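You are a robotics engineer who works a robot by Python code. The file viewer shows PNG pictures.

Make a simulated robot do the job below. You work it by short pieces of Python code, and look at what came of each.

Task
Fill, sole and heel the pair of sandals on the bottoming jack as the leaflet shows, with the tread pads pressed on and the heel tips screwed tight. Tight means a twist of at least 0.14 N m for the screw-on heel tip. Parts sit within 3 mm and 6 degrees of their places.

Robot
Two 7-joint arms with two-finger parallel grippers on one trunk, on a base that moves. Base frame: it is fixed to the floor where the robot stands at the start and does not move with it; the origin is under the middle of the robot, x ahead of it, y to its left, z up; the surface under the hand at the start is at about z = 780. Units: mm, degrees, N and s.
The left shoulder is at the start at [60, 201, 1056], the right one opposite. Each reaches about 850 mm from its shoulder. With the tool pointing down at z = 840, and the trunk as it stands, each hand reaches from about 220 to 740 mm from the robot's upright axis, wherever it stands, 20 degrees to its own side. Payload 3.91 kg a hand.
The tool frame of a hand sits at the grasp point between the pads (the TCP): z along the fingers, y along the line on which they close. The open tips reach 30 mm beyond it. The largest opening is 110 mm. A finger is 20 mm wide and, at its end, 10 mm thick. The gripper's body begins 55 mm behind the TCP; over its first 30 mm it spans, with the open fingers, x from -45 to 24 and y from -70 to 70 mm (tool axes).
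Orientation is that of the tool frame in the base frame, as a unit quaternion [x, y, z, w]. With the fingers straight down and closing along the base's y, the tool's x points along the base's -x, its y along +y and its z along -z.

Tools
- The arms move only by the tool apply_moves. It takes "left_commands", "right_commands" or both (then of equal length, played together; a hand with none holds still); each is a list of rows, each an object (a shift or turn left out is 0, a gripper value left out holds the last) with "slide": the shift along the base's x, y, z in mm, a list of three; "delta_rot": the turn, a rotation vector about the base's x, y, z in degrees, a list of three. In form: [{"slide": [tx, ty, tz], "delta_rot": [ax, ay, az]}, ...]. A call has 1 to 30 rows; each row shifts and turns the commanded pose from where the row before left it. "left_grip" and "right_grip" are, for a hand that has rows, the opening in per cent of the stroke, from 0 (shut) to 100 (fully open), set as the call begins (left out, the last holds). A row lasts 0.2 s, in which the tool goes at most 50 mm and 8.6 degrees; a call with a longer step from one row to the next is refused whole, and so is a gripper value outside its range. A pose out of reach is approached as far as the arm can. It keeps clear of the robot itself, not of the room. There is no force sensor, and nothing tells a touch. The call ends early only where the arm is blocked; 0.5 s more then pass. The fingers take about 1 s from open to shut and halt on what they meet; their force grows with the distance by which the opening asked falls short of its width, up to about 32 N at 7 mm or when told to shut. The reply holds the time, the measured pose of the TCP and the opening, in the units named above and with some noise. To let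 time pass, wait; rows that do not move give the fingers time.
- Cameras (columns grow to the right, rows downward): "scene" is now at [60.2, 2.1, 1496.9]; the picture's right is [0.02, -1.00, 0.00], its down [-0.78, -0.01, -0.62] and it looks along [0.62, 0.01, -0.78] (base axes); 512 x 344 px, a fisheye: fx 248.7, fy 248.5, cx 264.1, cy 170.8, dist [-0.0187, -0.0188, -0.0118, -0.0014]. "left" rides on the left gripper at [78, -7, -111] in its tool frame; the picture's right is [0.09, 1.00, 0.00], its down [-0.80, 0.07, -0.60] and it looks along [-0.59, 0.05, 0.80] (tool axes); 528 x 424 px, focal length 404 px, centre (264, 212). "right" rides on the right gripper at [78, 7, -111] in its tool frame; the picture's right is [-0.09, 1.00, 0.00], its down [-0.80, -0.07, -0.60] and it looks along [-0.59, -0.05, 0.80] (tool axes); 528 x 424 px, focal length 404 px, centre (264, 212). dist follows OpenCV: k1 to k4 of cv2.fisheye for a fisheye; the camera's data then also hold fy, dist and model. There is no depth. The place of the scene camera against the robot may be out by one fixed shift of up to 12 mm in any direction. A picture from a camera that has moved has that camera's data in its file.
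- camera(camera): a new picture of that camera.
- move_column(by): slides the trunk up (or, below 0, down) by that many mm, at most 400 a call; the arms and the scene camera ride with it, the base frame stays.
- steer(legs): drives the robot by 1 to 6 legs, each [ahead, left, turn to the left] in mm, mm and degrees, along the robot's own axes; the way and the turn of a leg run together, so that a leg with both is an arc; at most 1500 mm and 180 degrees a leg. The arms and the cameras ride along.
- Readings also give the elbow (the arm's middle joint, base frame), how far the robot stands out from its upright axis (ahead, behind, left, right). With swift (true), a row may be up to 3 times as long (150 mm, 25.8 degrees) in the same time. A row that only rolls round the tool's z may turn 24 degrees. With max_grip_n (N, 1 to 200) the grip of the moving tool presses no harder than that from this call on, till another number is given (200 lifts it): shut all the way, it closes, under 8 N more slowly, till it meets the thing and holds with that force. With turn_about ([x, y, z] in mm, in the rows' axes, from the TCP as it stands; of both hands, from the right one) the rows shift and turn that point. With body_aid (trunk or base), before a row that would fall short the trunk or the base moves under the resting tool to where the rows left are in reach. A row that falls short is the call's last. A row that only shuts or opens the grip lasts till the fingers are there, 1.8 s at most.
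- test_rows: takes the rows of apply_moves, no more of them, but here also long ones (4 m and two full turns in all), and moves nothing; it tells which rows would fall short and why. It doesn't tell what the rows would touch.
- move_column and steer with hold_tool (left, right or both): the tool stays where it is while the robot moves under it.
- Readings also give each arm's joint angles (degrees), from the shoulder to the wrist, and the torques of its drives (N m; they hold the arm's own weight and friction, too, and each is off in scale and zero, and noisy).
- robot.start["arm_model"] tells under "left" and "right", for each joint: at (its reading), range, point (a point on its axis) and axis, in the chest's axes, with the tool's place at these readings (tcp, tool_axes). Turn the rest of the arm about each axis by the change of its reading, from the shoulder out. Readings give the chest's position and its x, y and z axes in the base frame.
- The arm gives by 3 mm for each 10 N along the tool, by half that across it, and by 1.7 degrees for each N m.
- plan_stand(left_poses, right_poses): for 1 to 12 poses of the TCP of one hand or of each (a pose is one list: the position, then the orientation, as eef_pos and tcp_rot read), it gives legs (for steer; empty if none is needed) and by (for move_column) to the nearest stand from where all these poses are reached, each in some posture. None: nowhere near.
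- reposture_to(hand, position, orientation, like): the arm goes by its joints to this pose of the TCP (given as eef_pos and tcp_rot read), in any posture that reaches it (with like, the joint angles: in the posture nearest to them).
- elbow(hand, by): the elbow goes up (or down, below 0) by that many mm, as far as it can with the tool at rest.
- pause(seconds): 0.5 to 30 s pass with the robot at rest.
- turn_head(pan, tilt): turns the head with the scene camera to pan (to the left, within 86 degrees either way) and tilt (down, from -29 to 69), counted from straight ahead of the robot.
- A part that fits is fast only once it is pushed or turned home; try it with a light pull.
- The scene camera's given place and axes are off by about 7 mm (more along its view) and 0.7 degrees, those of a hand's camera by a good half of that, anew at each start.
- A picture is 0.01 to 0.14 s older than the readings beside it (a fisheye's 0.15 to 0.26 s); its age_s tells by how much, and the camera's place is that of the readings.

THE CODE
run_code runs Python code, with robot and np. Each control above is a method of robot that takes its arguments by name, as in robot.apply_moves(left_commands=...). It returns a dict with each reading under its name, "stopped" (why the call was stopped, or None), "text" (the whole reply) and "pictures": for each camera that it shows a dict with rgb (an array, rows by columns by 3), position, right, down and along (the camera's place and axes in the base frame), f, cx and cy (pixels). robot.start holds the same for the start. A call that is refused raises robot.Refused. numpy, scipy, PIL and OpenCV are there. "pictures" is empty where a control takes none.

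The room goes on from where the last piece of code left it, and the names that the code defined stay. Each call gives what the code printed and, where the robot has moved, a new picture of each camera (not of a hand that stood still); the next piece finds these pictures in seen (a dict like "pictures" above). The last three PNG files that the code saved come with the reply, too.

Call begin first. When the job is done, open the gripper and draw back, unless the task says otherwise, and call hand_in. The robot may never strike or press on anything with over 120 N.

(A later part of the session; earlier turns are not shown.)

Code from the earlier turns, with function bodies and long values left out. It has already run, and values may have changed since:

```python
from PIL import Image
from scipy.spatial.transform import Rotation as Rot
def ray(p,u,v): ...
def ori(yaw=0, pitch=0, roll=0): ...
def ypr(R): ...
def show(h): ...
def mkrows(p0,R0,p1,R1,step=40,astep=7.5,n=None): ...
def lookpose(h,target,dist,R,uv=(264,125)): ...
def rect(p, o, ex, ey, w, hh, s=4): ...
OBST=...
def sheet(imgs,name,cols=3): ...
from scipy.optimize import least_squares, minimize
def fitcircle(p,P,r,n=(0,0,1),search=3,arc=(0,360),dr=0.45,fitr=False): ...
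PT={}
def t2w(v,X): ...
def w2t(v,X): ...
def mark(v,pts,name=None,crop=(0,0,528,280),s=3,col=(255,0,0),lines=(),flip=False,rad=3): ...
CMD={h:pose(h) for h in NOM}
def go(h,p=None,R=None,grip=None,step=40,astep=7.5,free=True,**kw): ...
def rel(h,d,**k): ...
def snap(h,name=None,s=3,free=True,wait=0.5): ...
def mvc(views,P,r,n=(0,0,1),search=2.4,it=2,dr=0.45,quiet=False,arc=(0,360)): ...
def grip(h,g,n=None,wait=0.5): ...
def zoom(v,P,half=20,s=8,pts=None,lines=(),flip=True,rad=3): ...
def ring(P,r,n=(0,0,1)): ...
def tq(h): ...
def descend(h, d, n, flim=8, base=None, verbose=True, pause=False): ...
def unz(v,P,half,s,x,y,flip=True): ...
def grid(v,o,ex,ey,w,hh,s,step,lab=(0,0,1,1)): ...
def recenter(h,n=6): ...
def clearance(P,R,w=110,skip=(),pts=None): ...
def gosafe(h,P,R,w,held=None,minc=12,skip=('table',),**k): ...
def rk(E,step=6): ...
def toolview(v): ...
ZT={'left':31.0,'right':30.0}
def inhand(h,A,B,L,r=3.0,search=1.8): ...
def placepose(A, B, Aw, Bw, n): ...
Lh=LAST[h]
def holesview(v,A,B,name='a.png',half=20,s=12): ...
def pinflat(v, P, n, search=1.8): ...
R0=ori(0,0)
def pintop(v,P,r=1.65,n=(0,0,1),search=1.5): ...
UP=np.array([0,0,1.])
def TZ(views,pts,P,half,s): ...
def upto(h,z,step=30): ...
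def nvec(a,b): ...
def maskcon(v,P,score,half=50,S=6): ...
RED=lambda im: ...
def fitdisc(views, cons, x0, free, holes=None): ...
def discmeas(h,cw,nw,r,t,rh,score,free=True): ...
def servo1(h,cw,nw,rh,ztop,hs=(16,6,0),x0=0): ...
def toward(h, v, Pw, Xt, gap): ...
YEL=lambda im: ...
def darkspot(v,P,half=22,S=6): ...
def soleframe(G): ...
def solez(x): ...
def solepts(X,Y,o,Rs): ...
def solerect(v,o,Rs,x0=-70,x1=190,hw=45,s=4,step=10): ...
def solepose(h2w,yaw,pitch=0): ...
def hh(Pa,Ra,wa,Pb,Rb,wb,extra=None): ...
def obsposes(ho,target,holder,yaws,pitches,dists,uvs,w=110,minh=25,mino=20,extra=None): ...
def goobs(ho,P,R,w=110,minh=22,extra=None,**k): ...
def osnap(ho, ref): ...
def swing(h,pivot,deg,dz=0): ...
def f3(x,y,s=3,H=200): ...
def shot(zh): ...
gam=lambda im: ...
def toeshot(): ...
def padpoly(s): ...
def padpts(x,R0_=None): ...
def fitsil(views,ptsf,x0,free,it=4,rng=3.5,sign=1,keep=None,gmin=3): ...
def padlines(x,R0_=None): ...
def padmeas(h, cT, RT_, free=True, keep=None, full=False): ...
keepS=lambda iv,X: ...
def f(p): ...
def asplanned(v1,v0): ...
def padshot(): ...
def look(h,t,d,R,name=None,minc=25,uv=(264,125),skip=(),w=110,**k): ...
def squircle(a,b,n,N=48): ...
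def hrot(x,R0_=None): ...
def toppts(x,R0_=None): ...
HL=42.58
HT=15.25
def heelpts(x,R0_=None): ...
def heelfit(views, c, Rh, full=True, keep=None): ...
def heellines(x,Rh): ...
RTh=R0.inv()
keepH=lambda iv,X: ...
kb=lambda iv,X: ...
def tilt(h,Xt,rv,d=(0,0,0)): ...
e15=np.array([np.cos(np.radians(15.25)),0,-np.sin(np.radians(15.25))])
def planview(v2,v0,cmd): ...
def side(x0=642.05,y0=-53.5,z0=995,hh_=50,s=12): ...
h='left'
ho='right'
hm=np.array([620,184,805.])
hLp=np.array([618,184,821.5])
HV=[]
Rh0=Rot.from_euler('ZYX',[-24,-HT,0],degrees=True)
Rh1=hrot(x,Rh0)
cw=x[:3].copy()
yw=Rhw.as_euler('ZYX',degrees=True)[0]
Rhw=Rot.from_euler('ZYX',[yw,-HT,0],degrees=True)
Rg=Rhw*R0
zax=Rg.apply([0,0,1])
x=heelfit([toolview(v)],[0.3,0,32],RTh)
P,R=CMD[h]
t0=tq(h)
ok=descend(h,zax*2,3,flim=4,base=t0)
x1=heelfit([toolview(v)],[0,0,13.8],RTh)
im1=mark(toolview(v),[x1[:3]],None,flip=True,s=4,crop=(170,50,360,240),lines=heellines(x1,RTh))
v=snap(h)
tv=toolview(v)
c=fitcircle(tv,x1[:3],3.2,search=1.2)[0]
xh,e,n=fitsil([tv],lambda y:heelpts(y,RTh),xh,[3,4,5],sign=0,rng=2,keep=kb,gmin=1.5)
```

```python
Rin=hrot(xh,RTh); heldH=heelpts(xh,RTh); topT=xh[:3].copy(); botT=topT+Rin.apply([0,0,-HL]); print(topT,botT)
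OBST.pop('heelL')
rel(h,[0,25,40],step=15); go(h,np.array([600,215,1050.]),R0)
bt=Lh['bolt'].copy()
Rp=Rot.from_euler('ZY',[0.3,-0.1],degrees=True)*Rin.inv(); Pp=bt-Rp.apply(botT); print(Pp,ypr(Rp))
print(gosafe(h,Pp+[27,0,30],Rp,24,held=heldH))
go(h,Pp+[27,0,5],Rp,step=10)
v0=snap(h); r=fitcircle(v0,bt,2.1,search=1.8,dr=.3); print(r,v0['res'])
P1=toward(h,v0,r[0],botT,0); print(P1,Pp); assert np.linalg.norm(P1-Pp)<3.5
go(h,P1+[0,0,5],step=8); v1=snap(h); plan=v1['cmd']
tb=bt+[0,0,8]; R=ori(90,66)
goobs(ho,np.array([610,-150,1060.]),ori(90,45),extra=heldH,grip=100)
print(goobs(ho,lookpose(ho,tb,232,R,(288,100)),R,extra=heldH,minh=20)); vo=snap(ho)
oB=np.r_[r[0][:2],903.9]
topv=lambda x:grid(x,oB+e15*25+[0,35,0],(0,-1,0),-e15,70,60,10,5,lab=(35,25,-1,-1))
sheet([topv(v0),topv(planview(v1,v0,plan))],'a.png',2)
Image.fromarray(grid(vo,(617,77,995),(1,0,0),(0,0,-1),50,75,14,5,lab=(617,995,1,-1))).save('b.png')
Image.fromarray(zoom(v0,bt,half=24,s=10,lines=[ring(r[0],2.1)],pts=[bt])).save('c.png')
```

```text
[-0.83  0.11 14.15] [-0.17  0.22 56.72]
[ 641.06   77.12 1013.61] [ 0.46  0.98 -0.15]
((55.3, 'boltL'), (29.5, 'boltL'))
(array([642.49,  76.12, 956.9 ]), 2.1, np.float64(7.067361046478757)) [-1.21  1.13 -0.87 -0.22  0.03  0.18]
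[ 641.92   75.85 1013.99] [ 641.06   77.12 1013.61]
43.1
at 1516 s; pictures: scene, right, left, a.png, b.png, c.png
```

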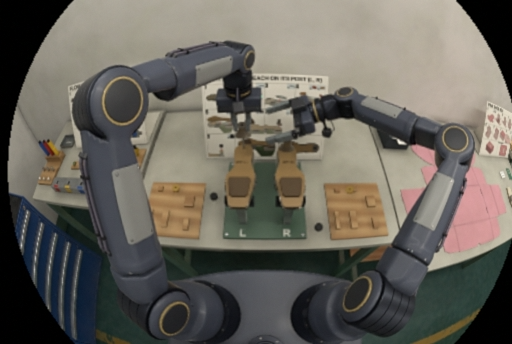

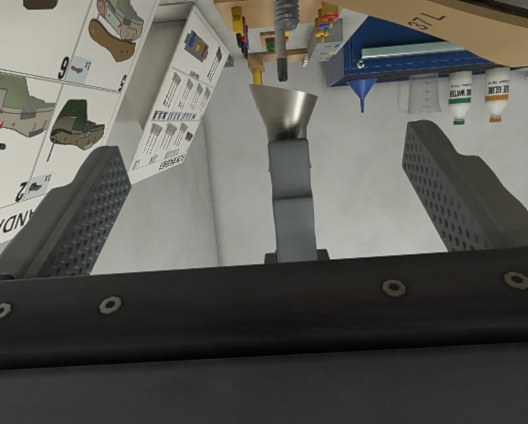

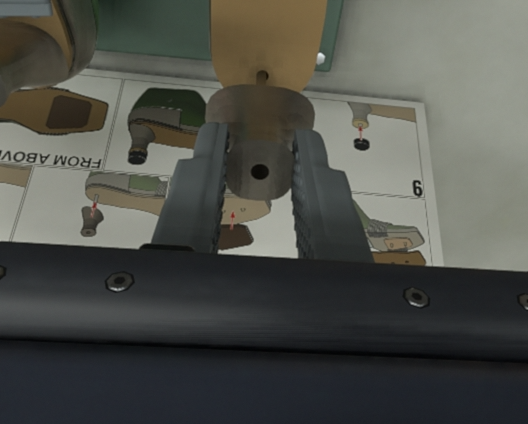

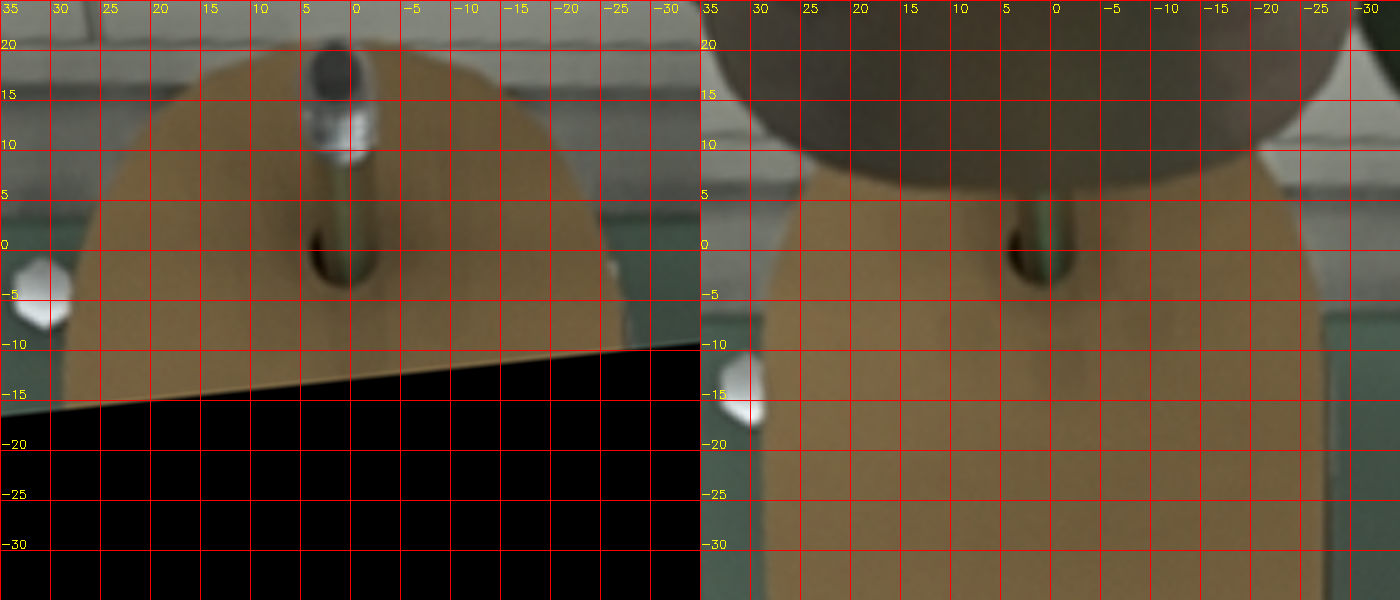

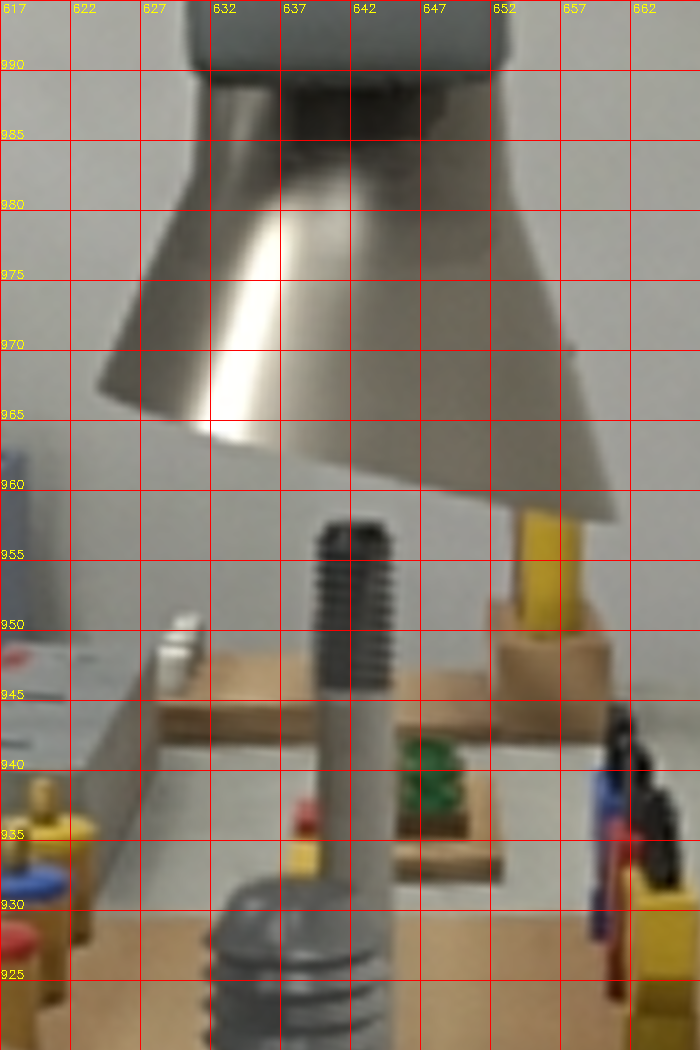

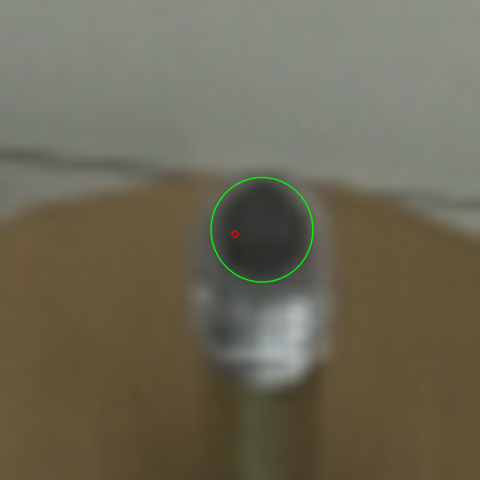

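```python
tilt(h,botT,[0,0.55,0],[-0.1,0.2,-2]); v2=snap(h); plan=(v2['cmd'][0]-[-0.1,0.2,0],v2['cmd'][1])
def sideL(x0=642.35,y0=77,z0=995,hh_=50,s=12):
    q=osnap(ho,vo); a=rect(q,(x0-25,y0,z0),(1,0,0),(0,0,-1),50,hh_,s).copy(); a[:,25*s]=(255,0,0); a[::4,int(6.4*s)]=(255,0,0); a[::4,int(43.6*s)]=(255,0,0); a[::4,int(14*s)]=(255,0,0); a[::4,int(36*s)]=(255,0,0); return a
sheet([topv(planview(v2,v0,plan)),sideL()],'a.png',2)
```

```text
at 1517 s; pictures: scene, a.png
```

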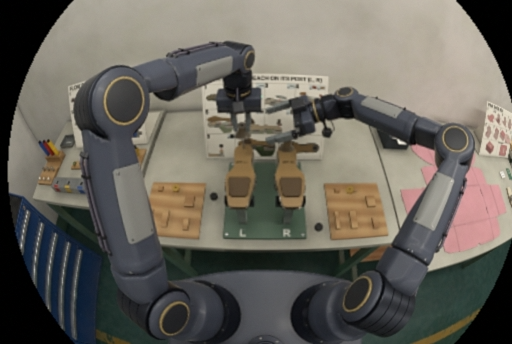

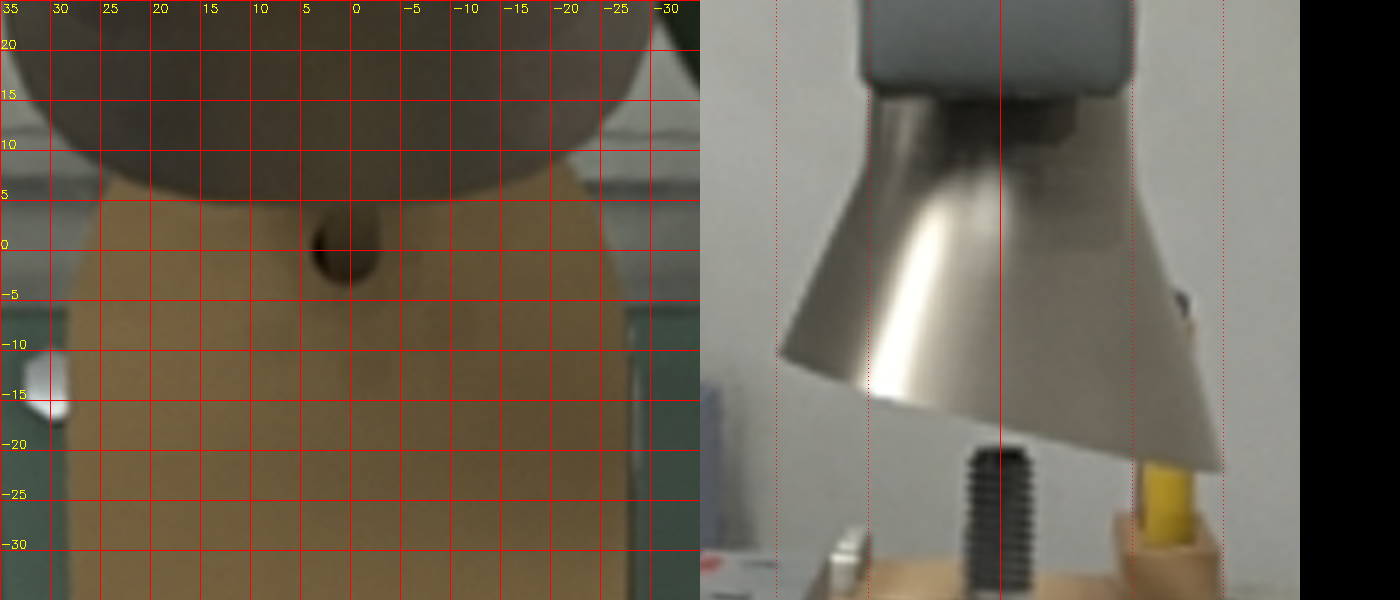

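```python
t0=tq(h)
ok=descend(h,[0,0,-1],9,flim=3,base=t0); print(ok)
if ok: ok=descend(h,[0,0,-2.5],17,flim=3.5,base=t0); print(ok)
v3=snap(h,free=False); tv=toolview(v3)
sheet([mark(tv,[topT],None,flip=True,s=3,crop=(150,40,380,240),lines=heellines(xh,RTh)),sideL(z0=965)],'a.png',2)
```

```text
[ 642.37   76.05 1015.99] res [-0.45  0.92  0.01] F [-0.5  0.3  0.8]
[ 642.37   76.05 1014.99] res [-0.94  1.33 -0.29] F [-0.6  0.2  1.6]
[ 642.37   76.05 1013.99] res [-2.23  2.14  0.31] F [-0.6  0.2  1.6]
[ 642.37   76.05 1012.99] res [-0.45  0.92 -0.19] F [-0.5  0.2  1.1]
[ 642.37   76.05 1011.99] res [-2.14  1.25  0.61] F [-0.3  0.1  1.3]
[ 642.37   76.05 1010.99] res [-0.81  0.53 -0.69] F [-0.5  0.2  1. ]
[ 642.37   76.05 1009.99] res [-1.06  1.27 -0.99] F [-0.4  0.1  0.5]
[ 642.37   76.05 1008.99] res [-1.7   1.83  0.31] F [-0.4 -0.1  0.8]
[ 642.37   76.05 1007.99] res [ 0.29  0.32 -0.19] F [-0.3 -0.   0.5]
True
[ 642.37   76.05 1005.49] res [-0.11  0.69 -1.29] F [-0.9  0.1  0.8]
[ 642.37   76.05 1002.99] res [-1.62  0.94 -1.09] F [-0.4  0.2  0.3]
[ 642.37   76.05 1000.49] res [-1.47  1.32  0.01] F [-0.6  0.1  1.5]
[642.37  76.05 997.99] res [-1.17  1.84 -0.19] F [-0.5  0.2  1.4]
[642.37  76.05 995.49] res [ 0.25  1.62 -0.19] F [-0.3 -0.2  1. ]
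[642.37  76.05 992.99] res [-1.92  1.27 -0.19] F [-0.4  0.1  1.3]
[642.37  76.05 990.49] res [-0.12  2.62  1.51] F [-0.3 -0.1  1.4]
[642.37  76.05 987.99] res [-0.75 -0.14 -0.29] F [-0.3  0.1  0.8]
[642.37  76.05 985.49] res [-1.44  0.02  0.61] F [-0.4 -0.1  1. ]
[642.37  76.05 982.99] res [-0.47  1.15 -1.29] F [-0.4  0.   1.2]
[642.37  76.05 980.49] res [ 0.2   1.21 -0.59] F [-0.2 -0.5  1.2]
[642.37  76.05 977.99] res [-1.57  0.5  -0.69] F [ 0.1 -0.   0. ]
[642.37  76.05 975.49] res [-1.44  0.56 -0.69] F [-0.3 -0.3  1.5]
[642.37  76.05 972.99] res [-0.44  0.39 -0.89] F [-0.2 -0.1  0.6]
[642.37  76.05 970.49] res [-1.17  1.84  0.51] F [ 0.  -0.4  0.4]
[642.37  76.05 967.99] res [-0.49  1.37 -0.49] F [-0.3 -0.   1.3]
[642.37  76.05 965.49] res [-0.09  1.   -1.49] F [-0.3 -0.4  1.9]
True
at 1532 s; pictures: scene, left, a.png
```

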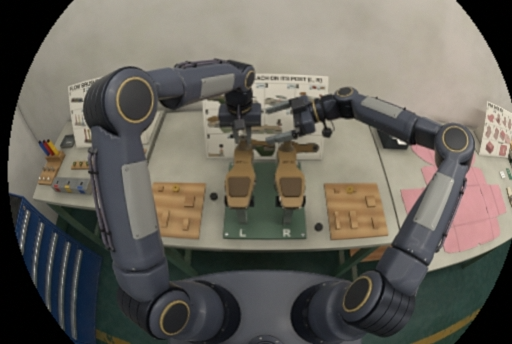

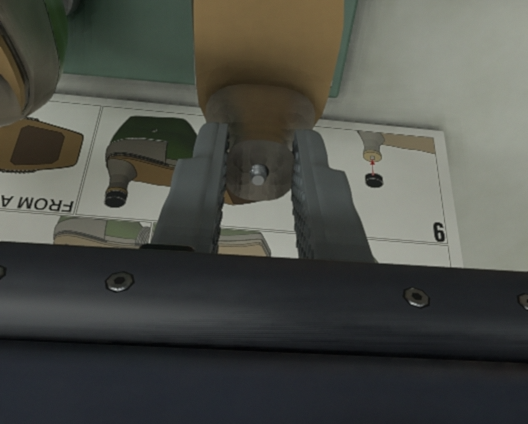

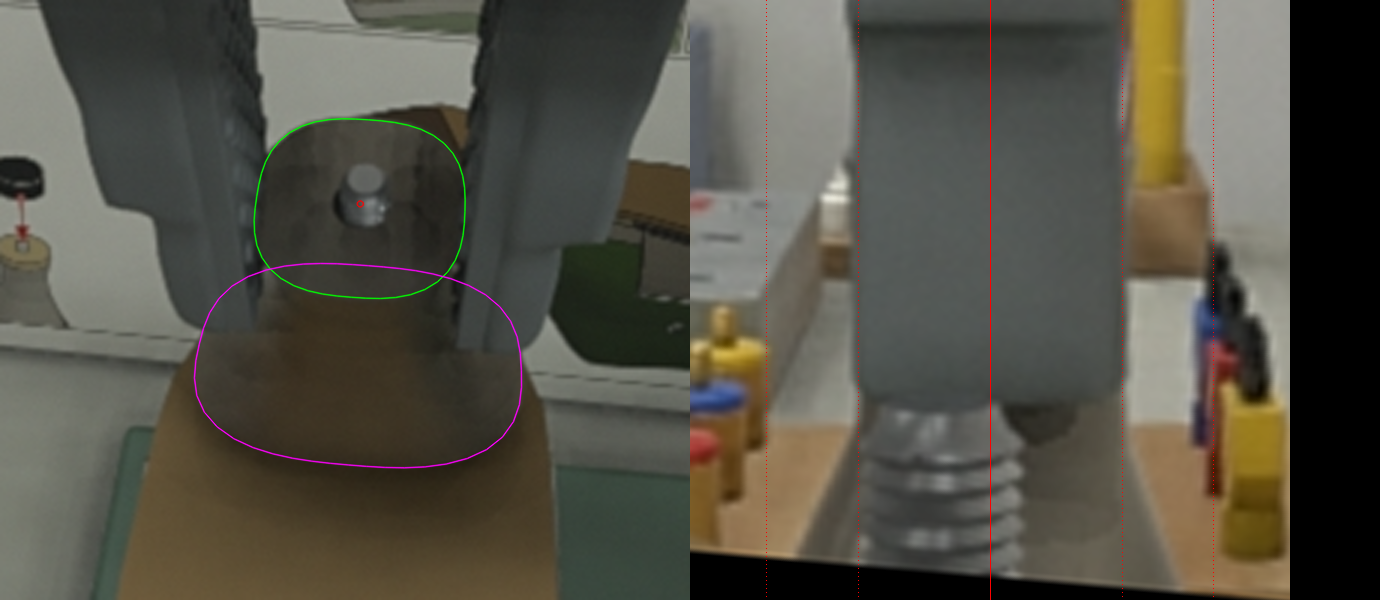

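```python
rel(h,[0,-0.3,-2],free=False)
ok=descend(h,[0,0,-1],10,flim=6,base=t0); print(ok)
rel(h,[0,0,1],free=False)
print(grip(h,34,n=200)); rel(h,[0,0,45],step=8); v4=snap(h)
x=heelfit([v4],np.r_[t2w(v3,topT)[:2],946],Rot.identity())
OBST['boltL']=(622,662,52,102,880,959)
Rv=ori(90,50); goobs(ho,lookpose(ho,bt-[0,0,25],240,Rv,(298,90)),Rv,minh=15); vo2=snap(ho)
sheet([zoom(v4,x[:3],half=70,s=5,lines=heellines(x,Rot.identity())),grid(vo2,(607,77,965),(1,0,0),(0,0,-1),70,80,9,5,lab=(607,965,1,-1))],'a.png',2)
go(ho,np.array([610,-150,1070.]),ori(90,40))
go(h,np.array([620,200,1030.]),R0)
cb=PT['left','brass']
gosafe(h,np.array([556,311,950.]),R0,60,grip=55)
w1=look(h,cb,190,R0,minc=10,w=60); w2=look(h,cb,200,ori(-50,20),minc=10,w=60); w3=look(h,cb,200,ori(40,20),minc=10,w=60)
sheet([zoom(v,cb,half=45,s=6) for v in(w1,w2,w3)],'b.png',3)
```

```text
[642.37  75.75 962.49] res [ 0.68  0.26 -0.39] F [-0.3  0.2  1. ]
[642.37  75.75 961.49] res [-0.13  1.21  0.51] F [-0.3  0.1  1.7]
[642.37  75.75 960.49] res [-0.    1.27 -1.29] F [-0.3 -0.1  1.1]
[642.37  75.75 959.49] res [-0.06  1.4  -0.29] F [ 0.2 -0.  -0.3]
[642.37  75.75 958.49] res [-0.91  0.86  0.11] F [0.  0.7 2.6]
[642.37  75.75 957.49] res [-0.88  0.64  1.01] F [-0.3  1.4  6.1]
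False
37.5
heel [642.7   75.8  947.43   0.69   0.19   0.09] 0.31 45 0.19 31
at 1553 s; pictures: scene, right, left, a.png, b.png
```

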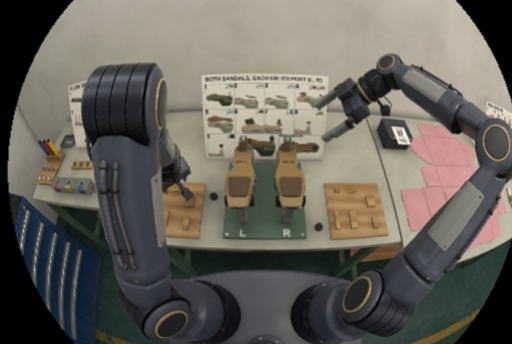

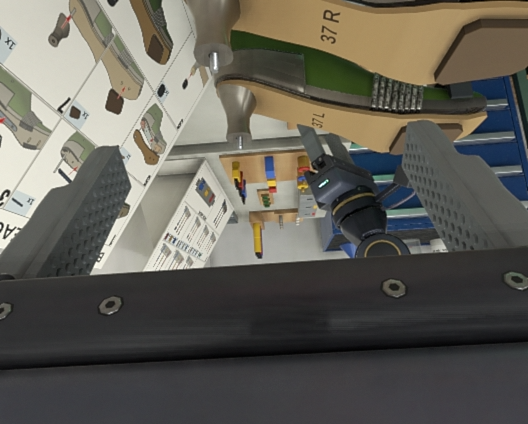

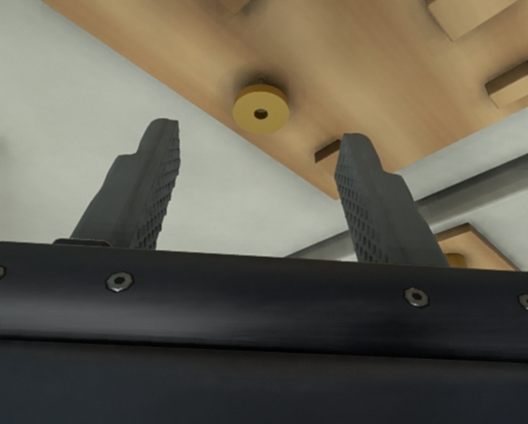

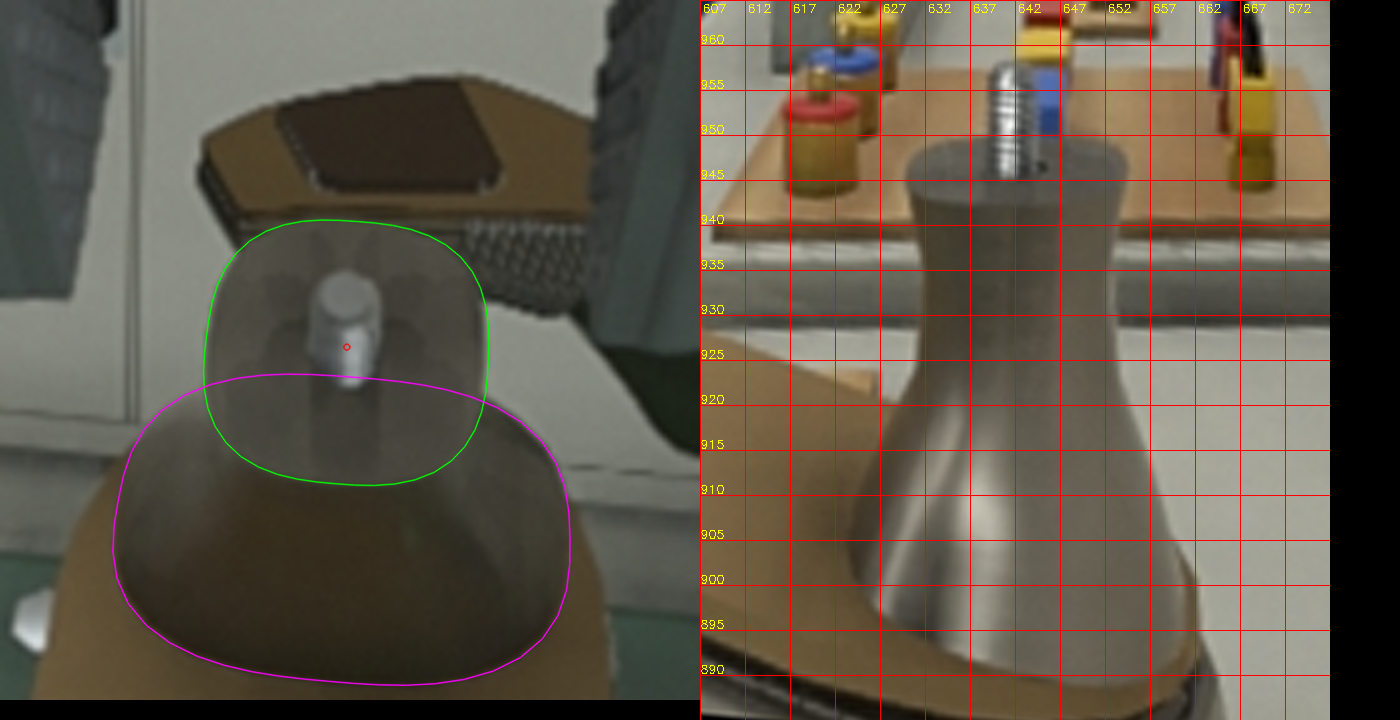

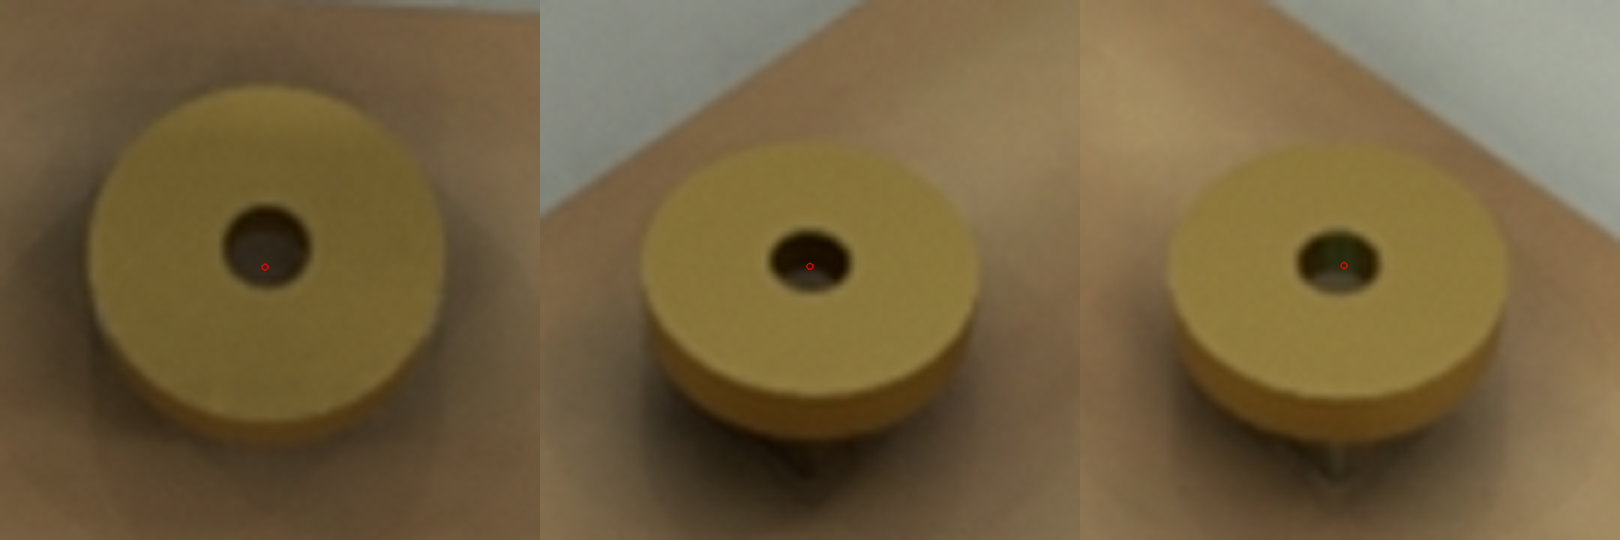

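```python
Ws=[w1,w2,w3]; cb=mvc(Ws,cb+[1,0,0],3.2)
for v in Ws: print(fitcircle(v,cb,13.3,search=.7,fitr=True))
go(h,cb+[0,0,62],R0,grip=35)
v,c=servo1(h,cb,UP,3.2,ZT[h]-4.7,hs=(18,6,0))
print(grip(h,0,n=7,wait=1)); print(grip(h,0,n=12,wait=.5))
rel(h,[0,0,15],step=6)
v=snap(h,free=False); tv=toolview(v); c=fitcircle(tv,c,3.2,search=1.8)[0]; print(c, fitcircle(tv,c,13.2,search=1.2,fitr=True))
im1=mark(tv,[c],None,flip=True,s=3,crop=(180,80,350,230),lines=[ring(c,13.2)])
cin=c.copy(); cu=cin+[0,0,5]
upto(h,1030)
Pp=bt-R0.apply(cu)
gosafe(h,Pp+[22,0,38],R0,27)
go(h,Pp+[22,0,3],R0,step=12)
v0=snap(h); r=fitcircle(v0,bt,2.1,search=1.8,dr=.3); print(r,v0['res'])
sheet([im1,zoom(v0,bt,half=20,s=12,lines=[ring(r[0],2.1)]),zoom(v0,t2w(v0,cin),half=60,s=4,lines=[ring(t2w(v0,cin),13.2)])],'a.png',3)
```

```text
[557.56 311.12 802.16] [1.0, 0.3, 0.7]
(array([558.62, 311.06, 802.16]), np.float64(13.484063578048472), np.float64(6.537315641444158))
(array([557.17, 311.14, 802.16]), np.float64(13.393446056068065), np.float64(6.313631098136055))
(array([556.67, 311.13, 802.16]), np.float64(13.417076184625785), np.float64(5.956098022434878))
hole [ 0.09 -0.83 61.98] 9.7
hole [-0.27  0.89 43.81] 9.4
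hole [ 0.57 -0.13 32.4 ] 9.9
final [ 0.47  0.01 26.26] 9.6
26.4
26.0
[-0.07 -0.01 26.26] (array([-0.05,  0.  , 26.26]), np.float64(13.364376861901698), np.float64(5.866106605241554))
(array([642.3 ,  76.42, 956.9 ]), 2.1, np.float64(6.943102415141611)) [-0.65  1.24 -0.99  0.11  0.04  0.15]
at 1570 s; pictures: scene, left, a.png
```

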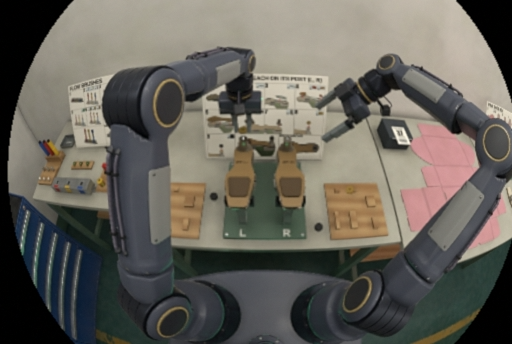

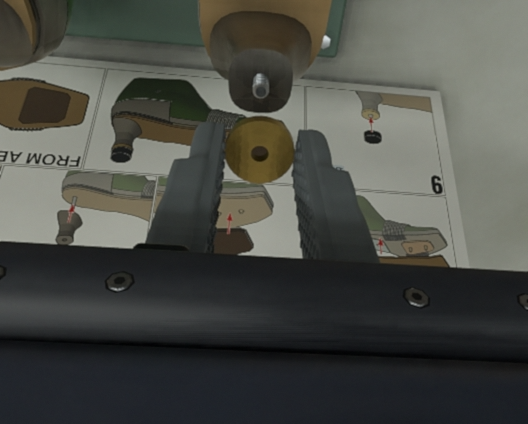

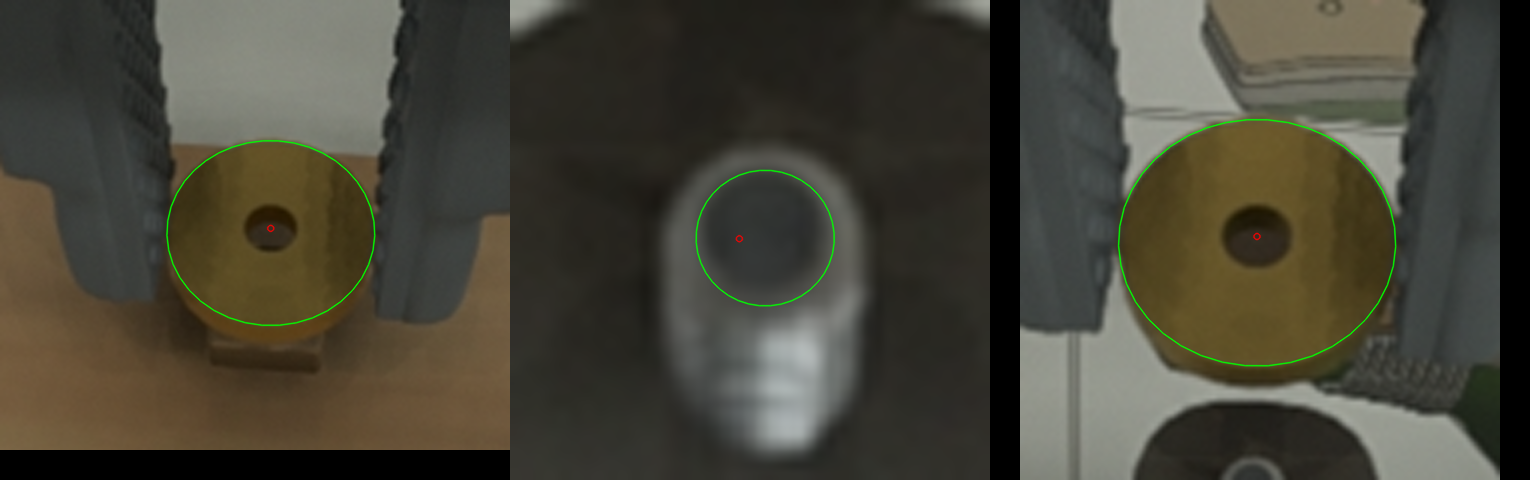

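```python
I=Rot.identity()
def basexy(v,x):
    kb2=lambda iv,X:X[2]<915 and X[0]<x[0]-3
    y,e,n=fitsil([v],lambda y:heelpts(y,I),x,[0,1],sign=0,rng=3,keep=kb2,gmin=1.5); return y,e,n
xH=np.array([*r[0][:2],946.4,0.5,0,0]); b0=basexy(v0,xH); print(b0)
P1=toward(h,v0,r[0],cu,0); print(P1,Pp)
go(h,P1+[0,0,3],R0,step=8); off=np.zeros(3)
for k in range(3):
    go(h,P1+off+[0,0,2.2-.5*k],R0); v1=snap(h); q=planview(v1,v0,(P1+[0,0,2.2-.5*k],R0)); b1=basexy(q,b0[0]); d=b1[0][:3]-b0[0][:3]; print(d,b1[1:])
    if np.linalg.norm(d)<0.35: break
    off+=d*0.8
sheet([zoom(v0,xH[:3]-[0,0,15],half=70,s=4,lines=heellines(b0[0],I)),zoom(q,xH[:3]-[0,0,15],half=70,s=4,lines=heellines(b1[0],I)),zoom(v1,t2w(v1,cin),half=20,s=14)],'a.png',3)
```

```text
(array([642.59,  76.47, 946.4 ,   0.5 ,   0.  ,   0.  ]), 0.1, 40)
[642.55  75.86 988.59] [642.13  77.21 988.16]
[-0.34 -0.01  0.  ] (0.16, 29)
at 1572 s; pictures: scene, left, a.png
```

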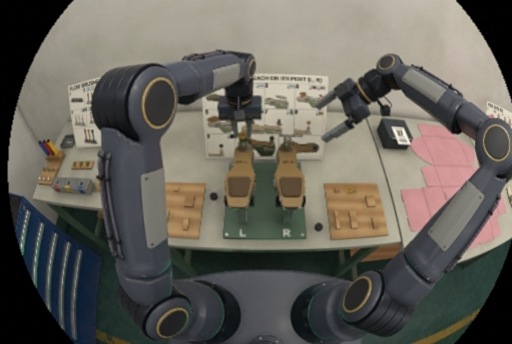

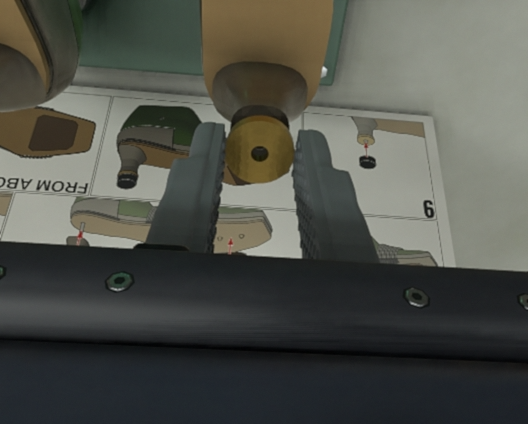

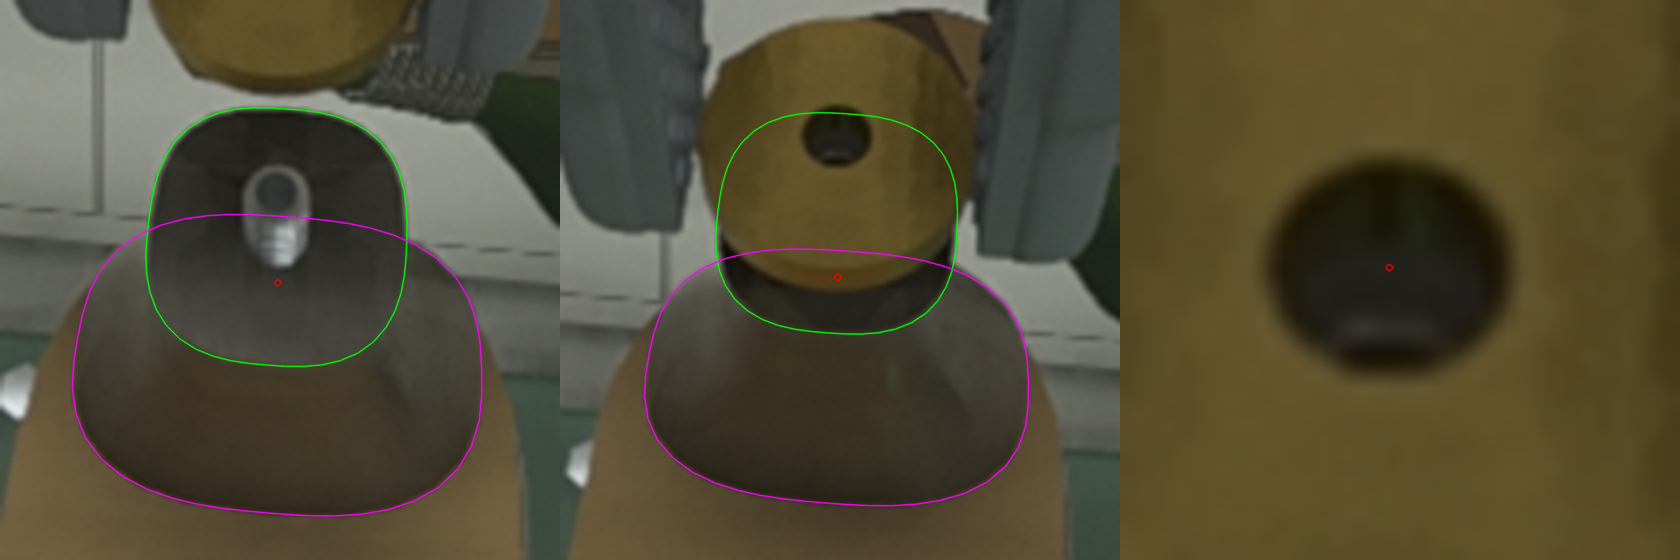

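```python
rel(h,[-0.15,0,-0.7],free=False); t0=tq(h)
ok=descend(h,[0,0,-1],16,flim=3.5,base=t0); print(ok)
v=snap(h,free=False); print(t2w(v,cin))
Image.fromarray(zoom(v,t2w(v,cin),half=50,s=6,lines=[ring(t2w(v,cin),13.3)])).save('a.png')
```

```text
[642.4   75.86 989.09] res [-0.35  0.62 -0.69] F [ 0.   0.1 -1.6]
[642.4   75.86 988.09] res [0.44 1.82 1.41] F [ 0.4 -0.2 -0.5]
[642.4   75.86 987.09] res [-0.14  0.33 -1.39] F [ 0.3 -0.3 -1.5]
[642.4   75.86 986.09] res [-0.55  0.38 -1.19] F [ 0.1 -0.1  0. ]
[642.4   75.86 985.09] res [ 0.04  0.8  -0.59] F [ 0.1 -0.2 -0.1]
[642.4   75.86 984.09] res [-1.14  1.36 -1.39] F [ 0.2 -0.3 -1. ]
[642.4   75.86 983.09] res [-0.79  0.58 -0.39] F [ 0.1  0.1 -0.2]
[642.4   75.86 982.09] res [-0.17  0.24 -0.49] F [-0.  -0.1  0.4]
[642.4   75.86 981.09] res [-1.21  0.31 -1.79] F [ 0.1 -0.3 -1. ]
[642.4   75.86 980.09] res [-2.38 -0.2  -0.29] F [ 0.2  0.1 -0.8]
[642.4   75.86 979.09] res [ 0.72  1.18 -0.39] F [ 0.1 -0.1  0.1]
[642.4   75.86 978.09] res [-1.09  1.76  0.51] F [ 0.5 -0.3 -1.7]
[642.4   75.86 977.09] res [-1.08  1.23  1.31] F [0.3 0.1 0.9]
[642.4   75.86 976.09] res [-1.06  1.54  2.21] F [-0.6  0.2  5.4]
False
[641.56  76.7  950.88]
at 1580 s; pictures: scene, left, a.png
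```

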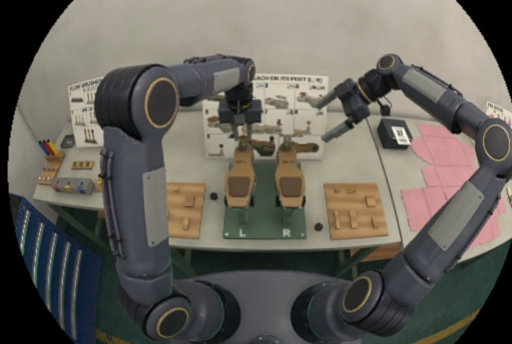

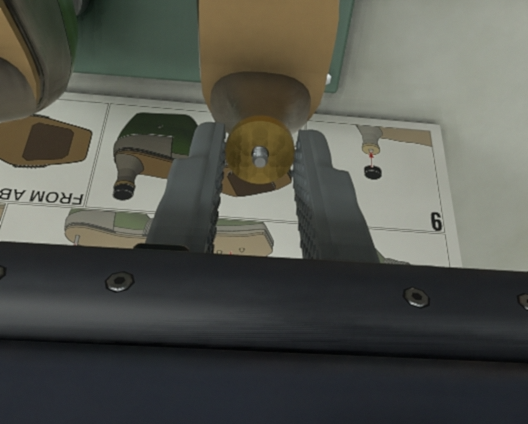

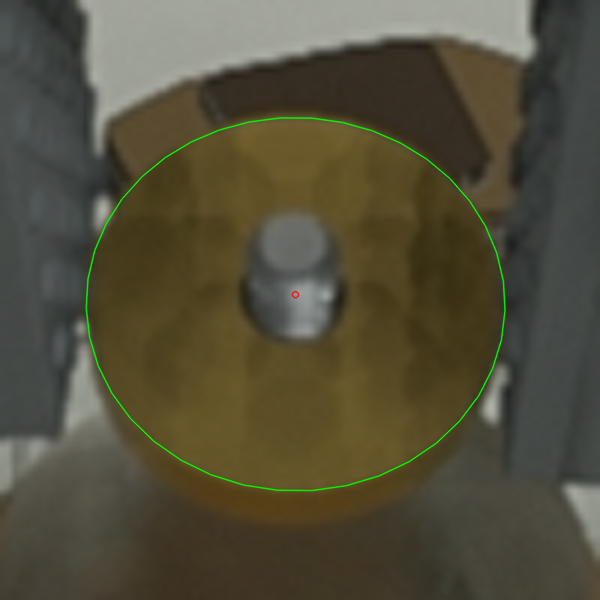

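```python
rel(h,[0,0,1.3],free=False); print(grip(h,34,n=200)); rel(h,[0,0,25],step=8); v=snap(h)
im1=zoom(v,bt,half=60,s=4)
upto(h,1040); go(h,np.array([560,260,1060.]),R0)
h='right'; ho='left'
go(h,np.array([580,-250,1020.]),ori(20,10),grip=55); print(recenter(h,6))
cb=np.array([558.5,-272.8,798.6])
gosafe(h,np.array([556,-272,930.]),R0,60)
w1=look(h,cb,190,R0,minc=10,w=60); w2=look(h,cb,195,ori(50,10),minc=10,w=60); w3=look(h,cb,195,ori(-50,10),minc=10,w=60)
Ws=[w1,w2,w3]
sheet([im1]+[zoom(v,cb,half=40,s=6) for v in Ws],'a.png',2)
```

```text
36.9
[ 0.84  0.23  0.32 -0.06  0.09  0.04]
at 1598 s; pictures: scene, right, left, a.png
```

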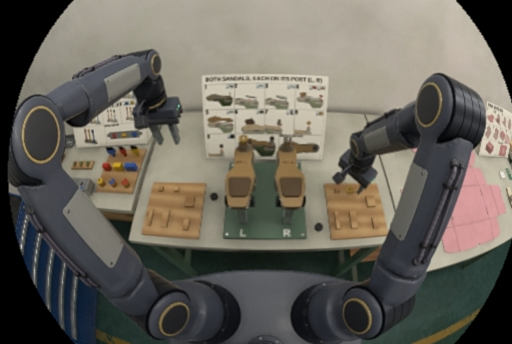

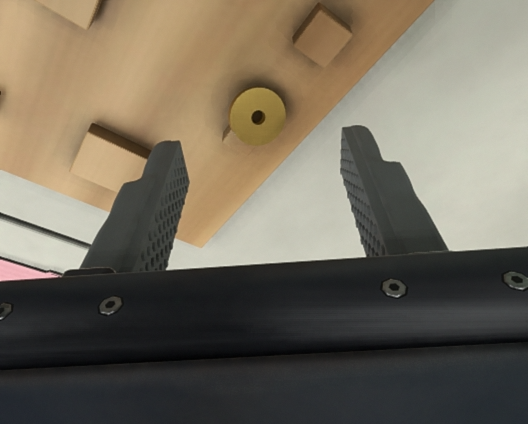

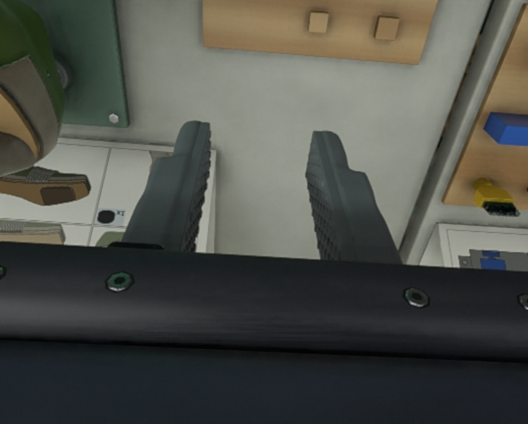

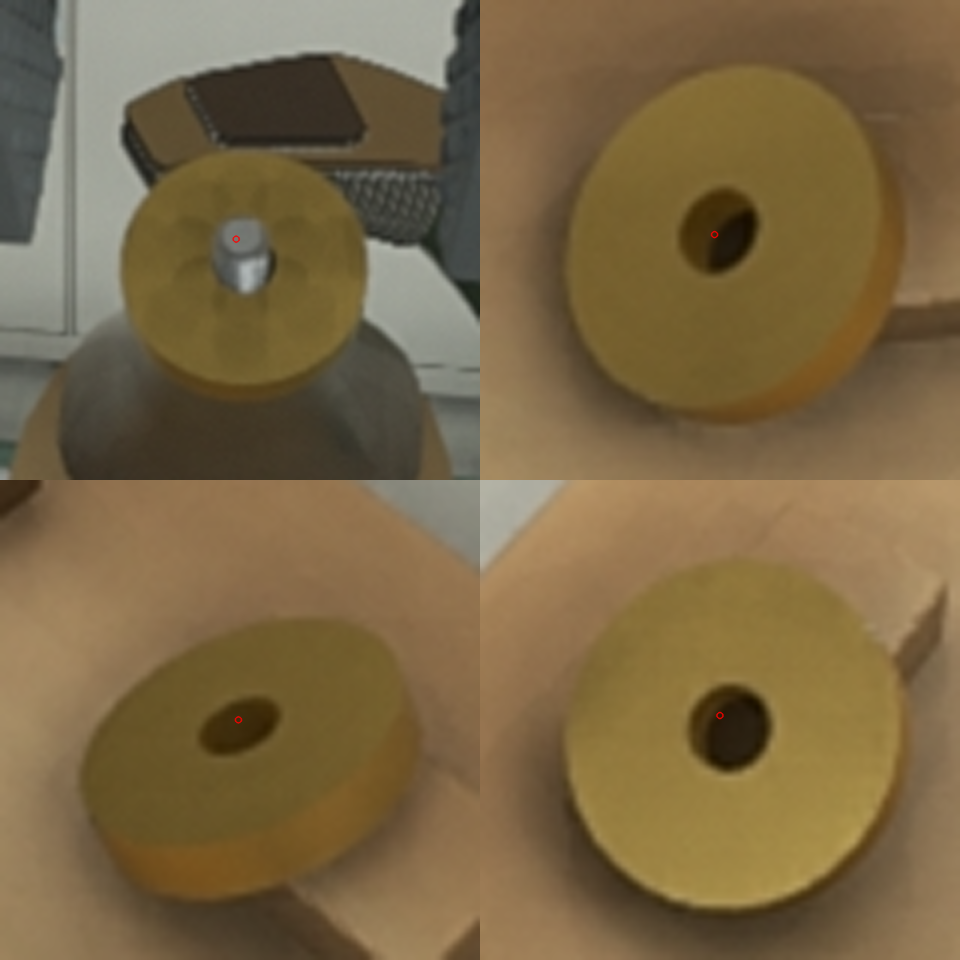

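```python
pts=[(719,231),(240,726),(730,728)]
cb2=TZ(Ws,pts,cb,40,6)
cs=[]
for v,p in zip(Ws,pts):
    o_,d_=ray(v,*unz(v,cb,40,6,*p)); cs.append(o_+d_*((cb2-o_)@d_))
def sc(x):
    n=nvec(*x[:2]); return -sum(fitcircle(v,c,x[2],n,search=0.01,dr=.3)[2] for v,c in zip(Ws,cs))
best=min((sc([a,b,13.4]),a,b) for a in(-4,0,4) for b in(22,26,30,34,38)); print(best)
s=minimize(sc,[best[1],best[2],13.4],method='Nelder-Mead',options=dict(xatol=.1,fatol=.005,initial_simplex=np.array([best[1],best[2],13.4])+np.vstack([np.zeros(3),np.diag([2,2,.2])]))); print(s.x,s.fun)
nb=nvec(*s.x[:2])
sheet([zoom(v,cb,half=40,s=6,lines=[ring(c,s.x[2],nb),ring(c-nb*5,s.x[2],nb),ring(c,3.2,nb)]) for v,c in zip(Ws,cs)],'a.png',3)
```

```text
[ 558.34 -273.05  797.83] [0.7, 0.2, 0.9]
(np.float64(-17.017307011483474), 0, 26)
[-0.28 27.48 13.48] -17.331048060128637
at 1598 s; pictures: a.png
```

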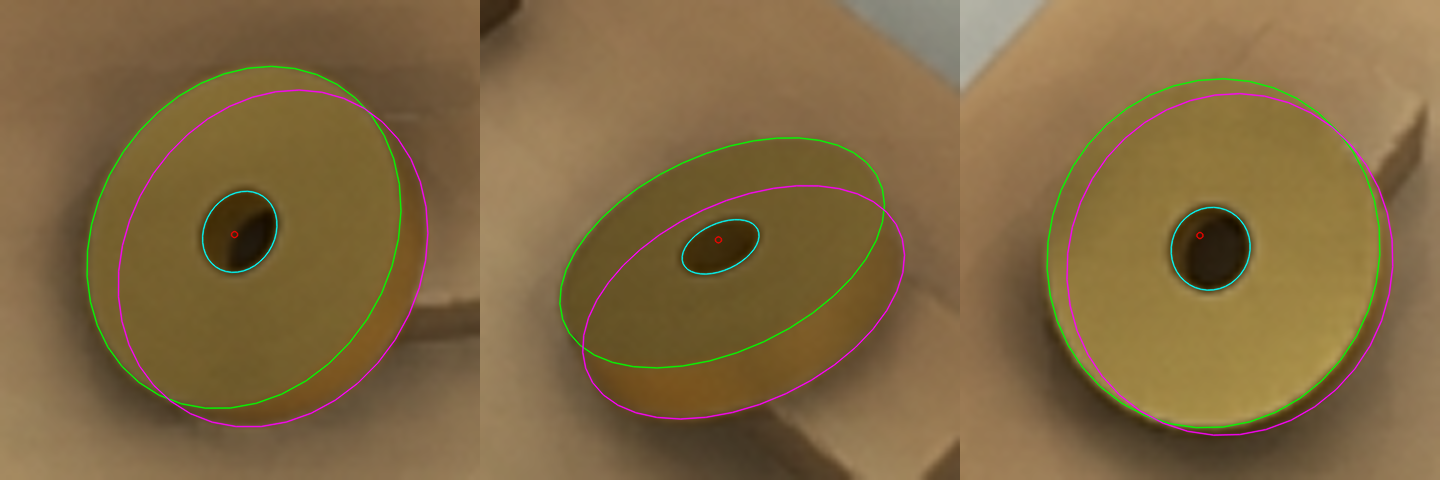

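```python
cb=np.array([558.35,-273.0,798.3]); nb=nvec(0,27.5)
for Rg in(ori(90,-27.5),ori(-90,27.5)):
    P=cb-Rg.apply([0,0,26]); print(Rg.apply([0,0,1]),P,clearance(P+nb*40,Rg,w=40,skip=('boardR',)),clearance(P,Rg,w=40,skip=('boardR','table')))
    print(robot.test_rows(right_commands=mkrows(*CMD[h],P,Rg,n=1))['text'][:400])
```

```text
[-0.   -0.46 -0.89] [ 558.35 -260.99  821.36] (41.5, 'lastR') (41.0, 'lastR')
every row is in reach
[ 0.   -0.46 -0.89] [ 558.35 -260.99  821.36] (3.0, 'waR') (17.6, 'lastR')
every row is in reach
at 1598 s; pictures: scene
```

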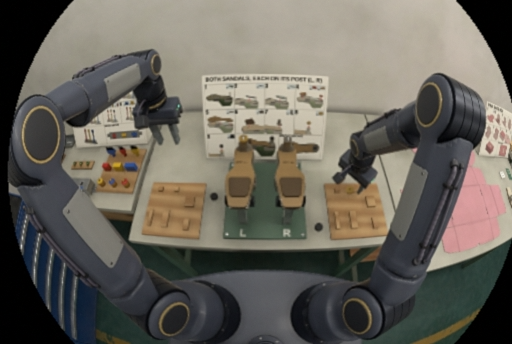

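```python
Rg=ori(90,-27.5)
gosafe(h,np.array([556,-262,890.]),ori(30,0),60,grip=35)
gosafe(h,cb-Rg.apply([0,0,65]),Rg,40); show(h)
v,c=servo1(h,cb,nb,3.2,ZT[h]-4.2,hs=(18,7))
tv=toolview(v); print(fitcircle(tv,c,13.4,search=.7,fitr=True))
mark(tv,[c],'a.png',flip=True,s=3,crop=(130,40,400,260),lines=[ring(c,13.4)])
```

```text
right pos [ 558.52 -242.99  857.5 ] ypr [ 89.95 -27.57   0.28] w 38.8 q [-4.1, 45.3, 1.5, 103.8, -61.8, 57.9, -37.1]
hole [ 0.19  0.34 65.26] 7.1
hole [-0.27 -0.09 44.12] 7.6
final [-0.91 -0.17 33.06] 6.7
(array([-1.01, -0.2 , 33.06]), np.float64(13.445149714905277), np.float64(5.656417844679154))
at 1606 s; pictures: scene, right, a.png
```

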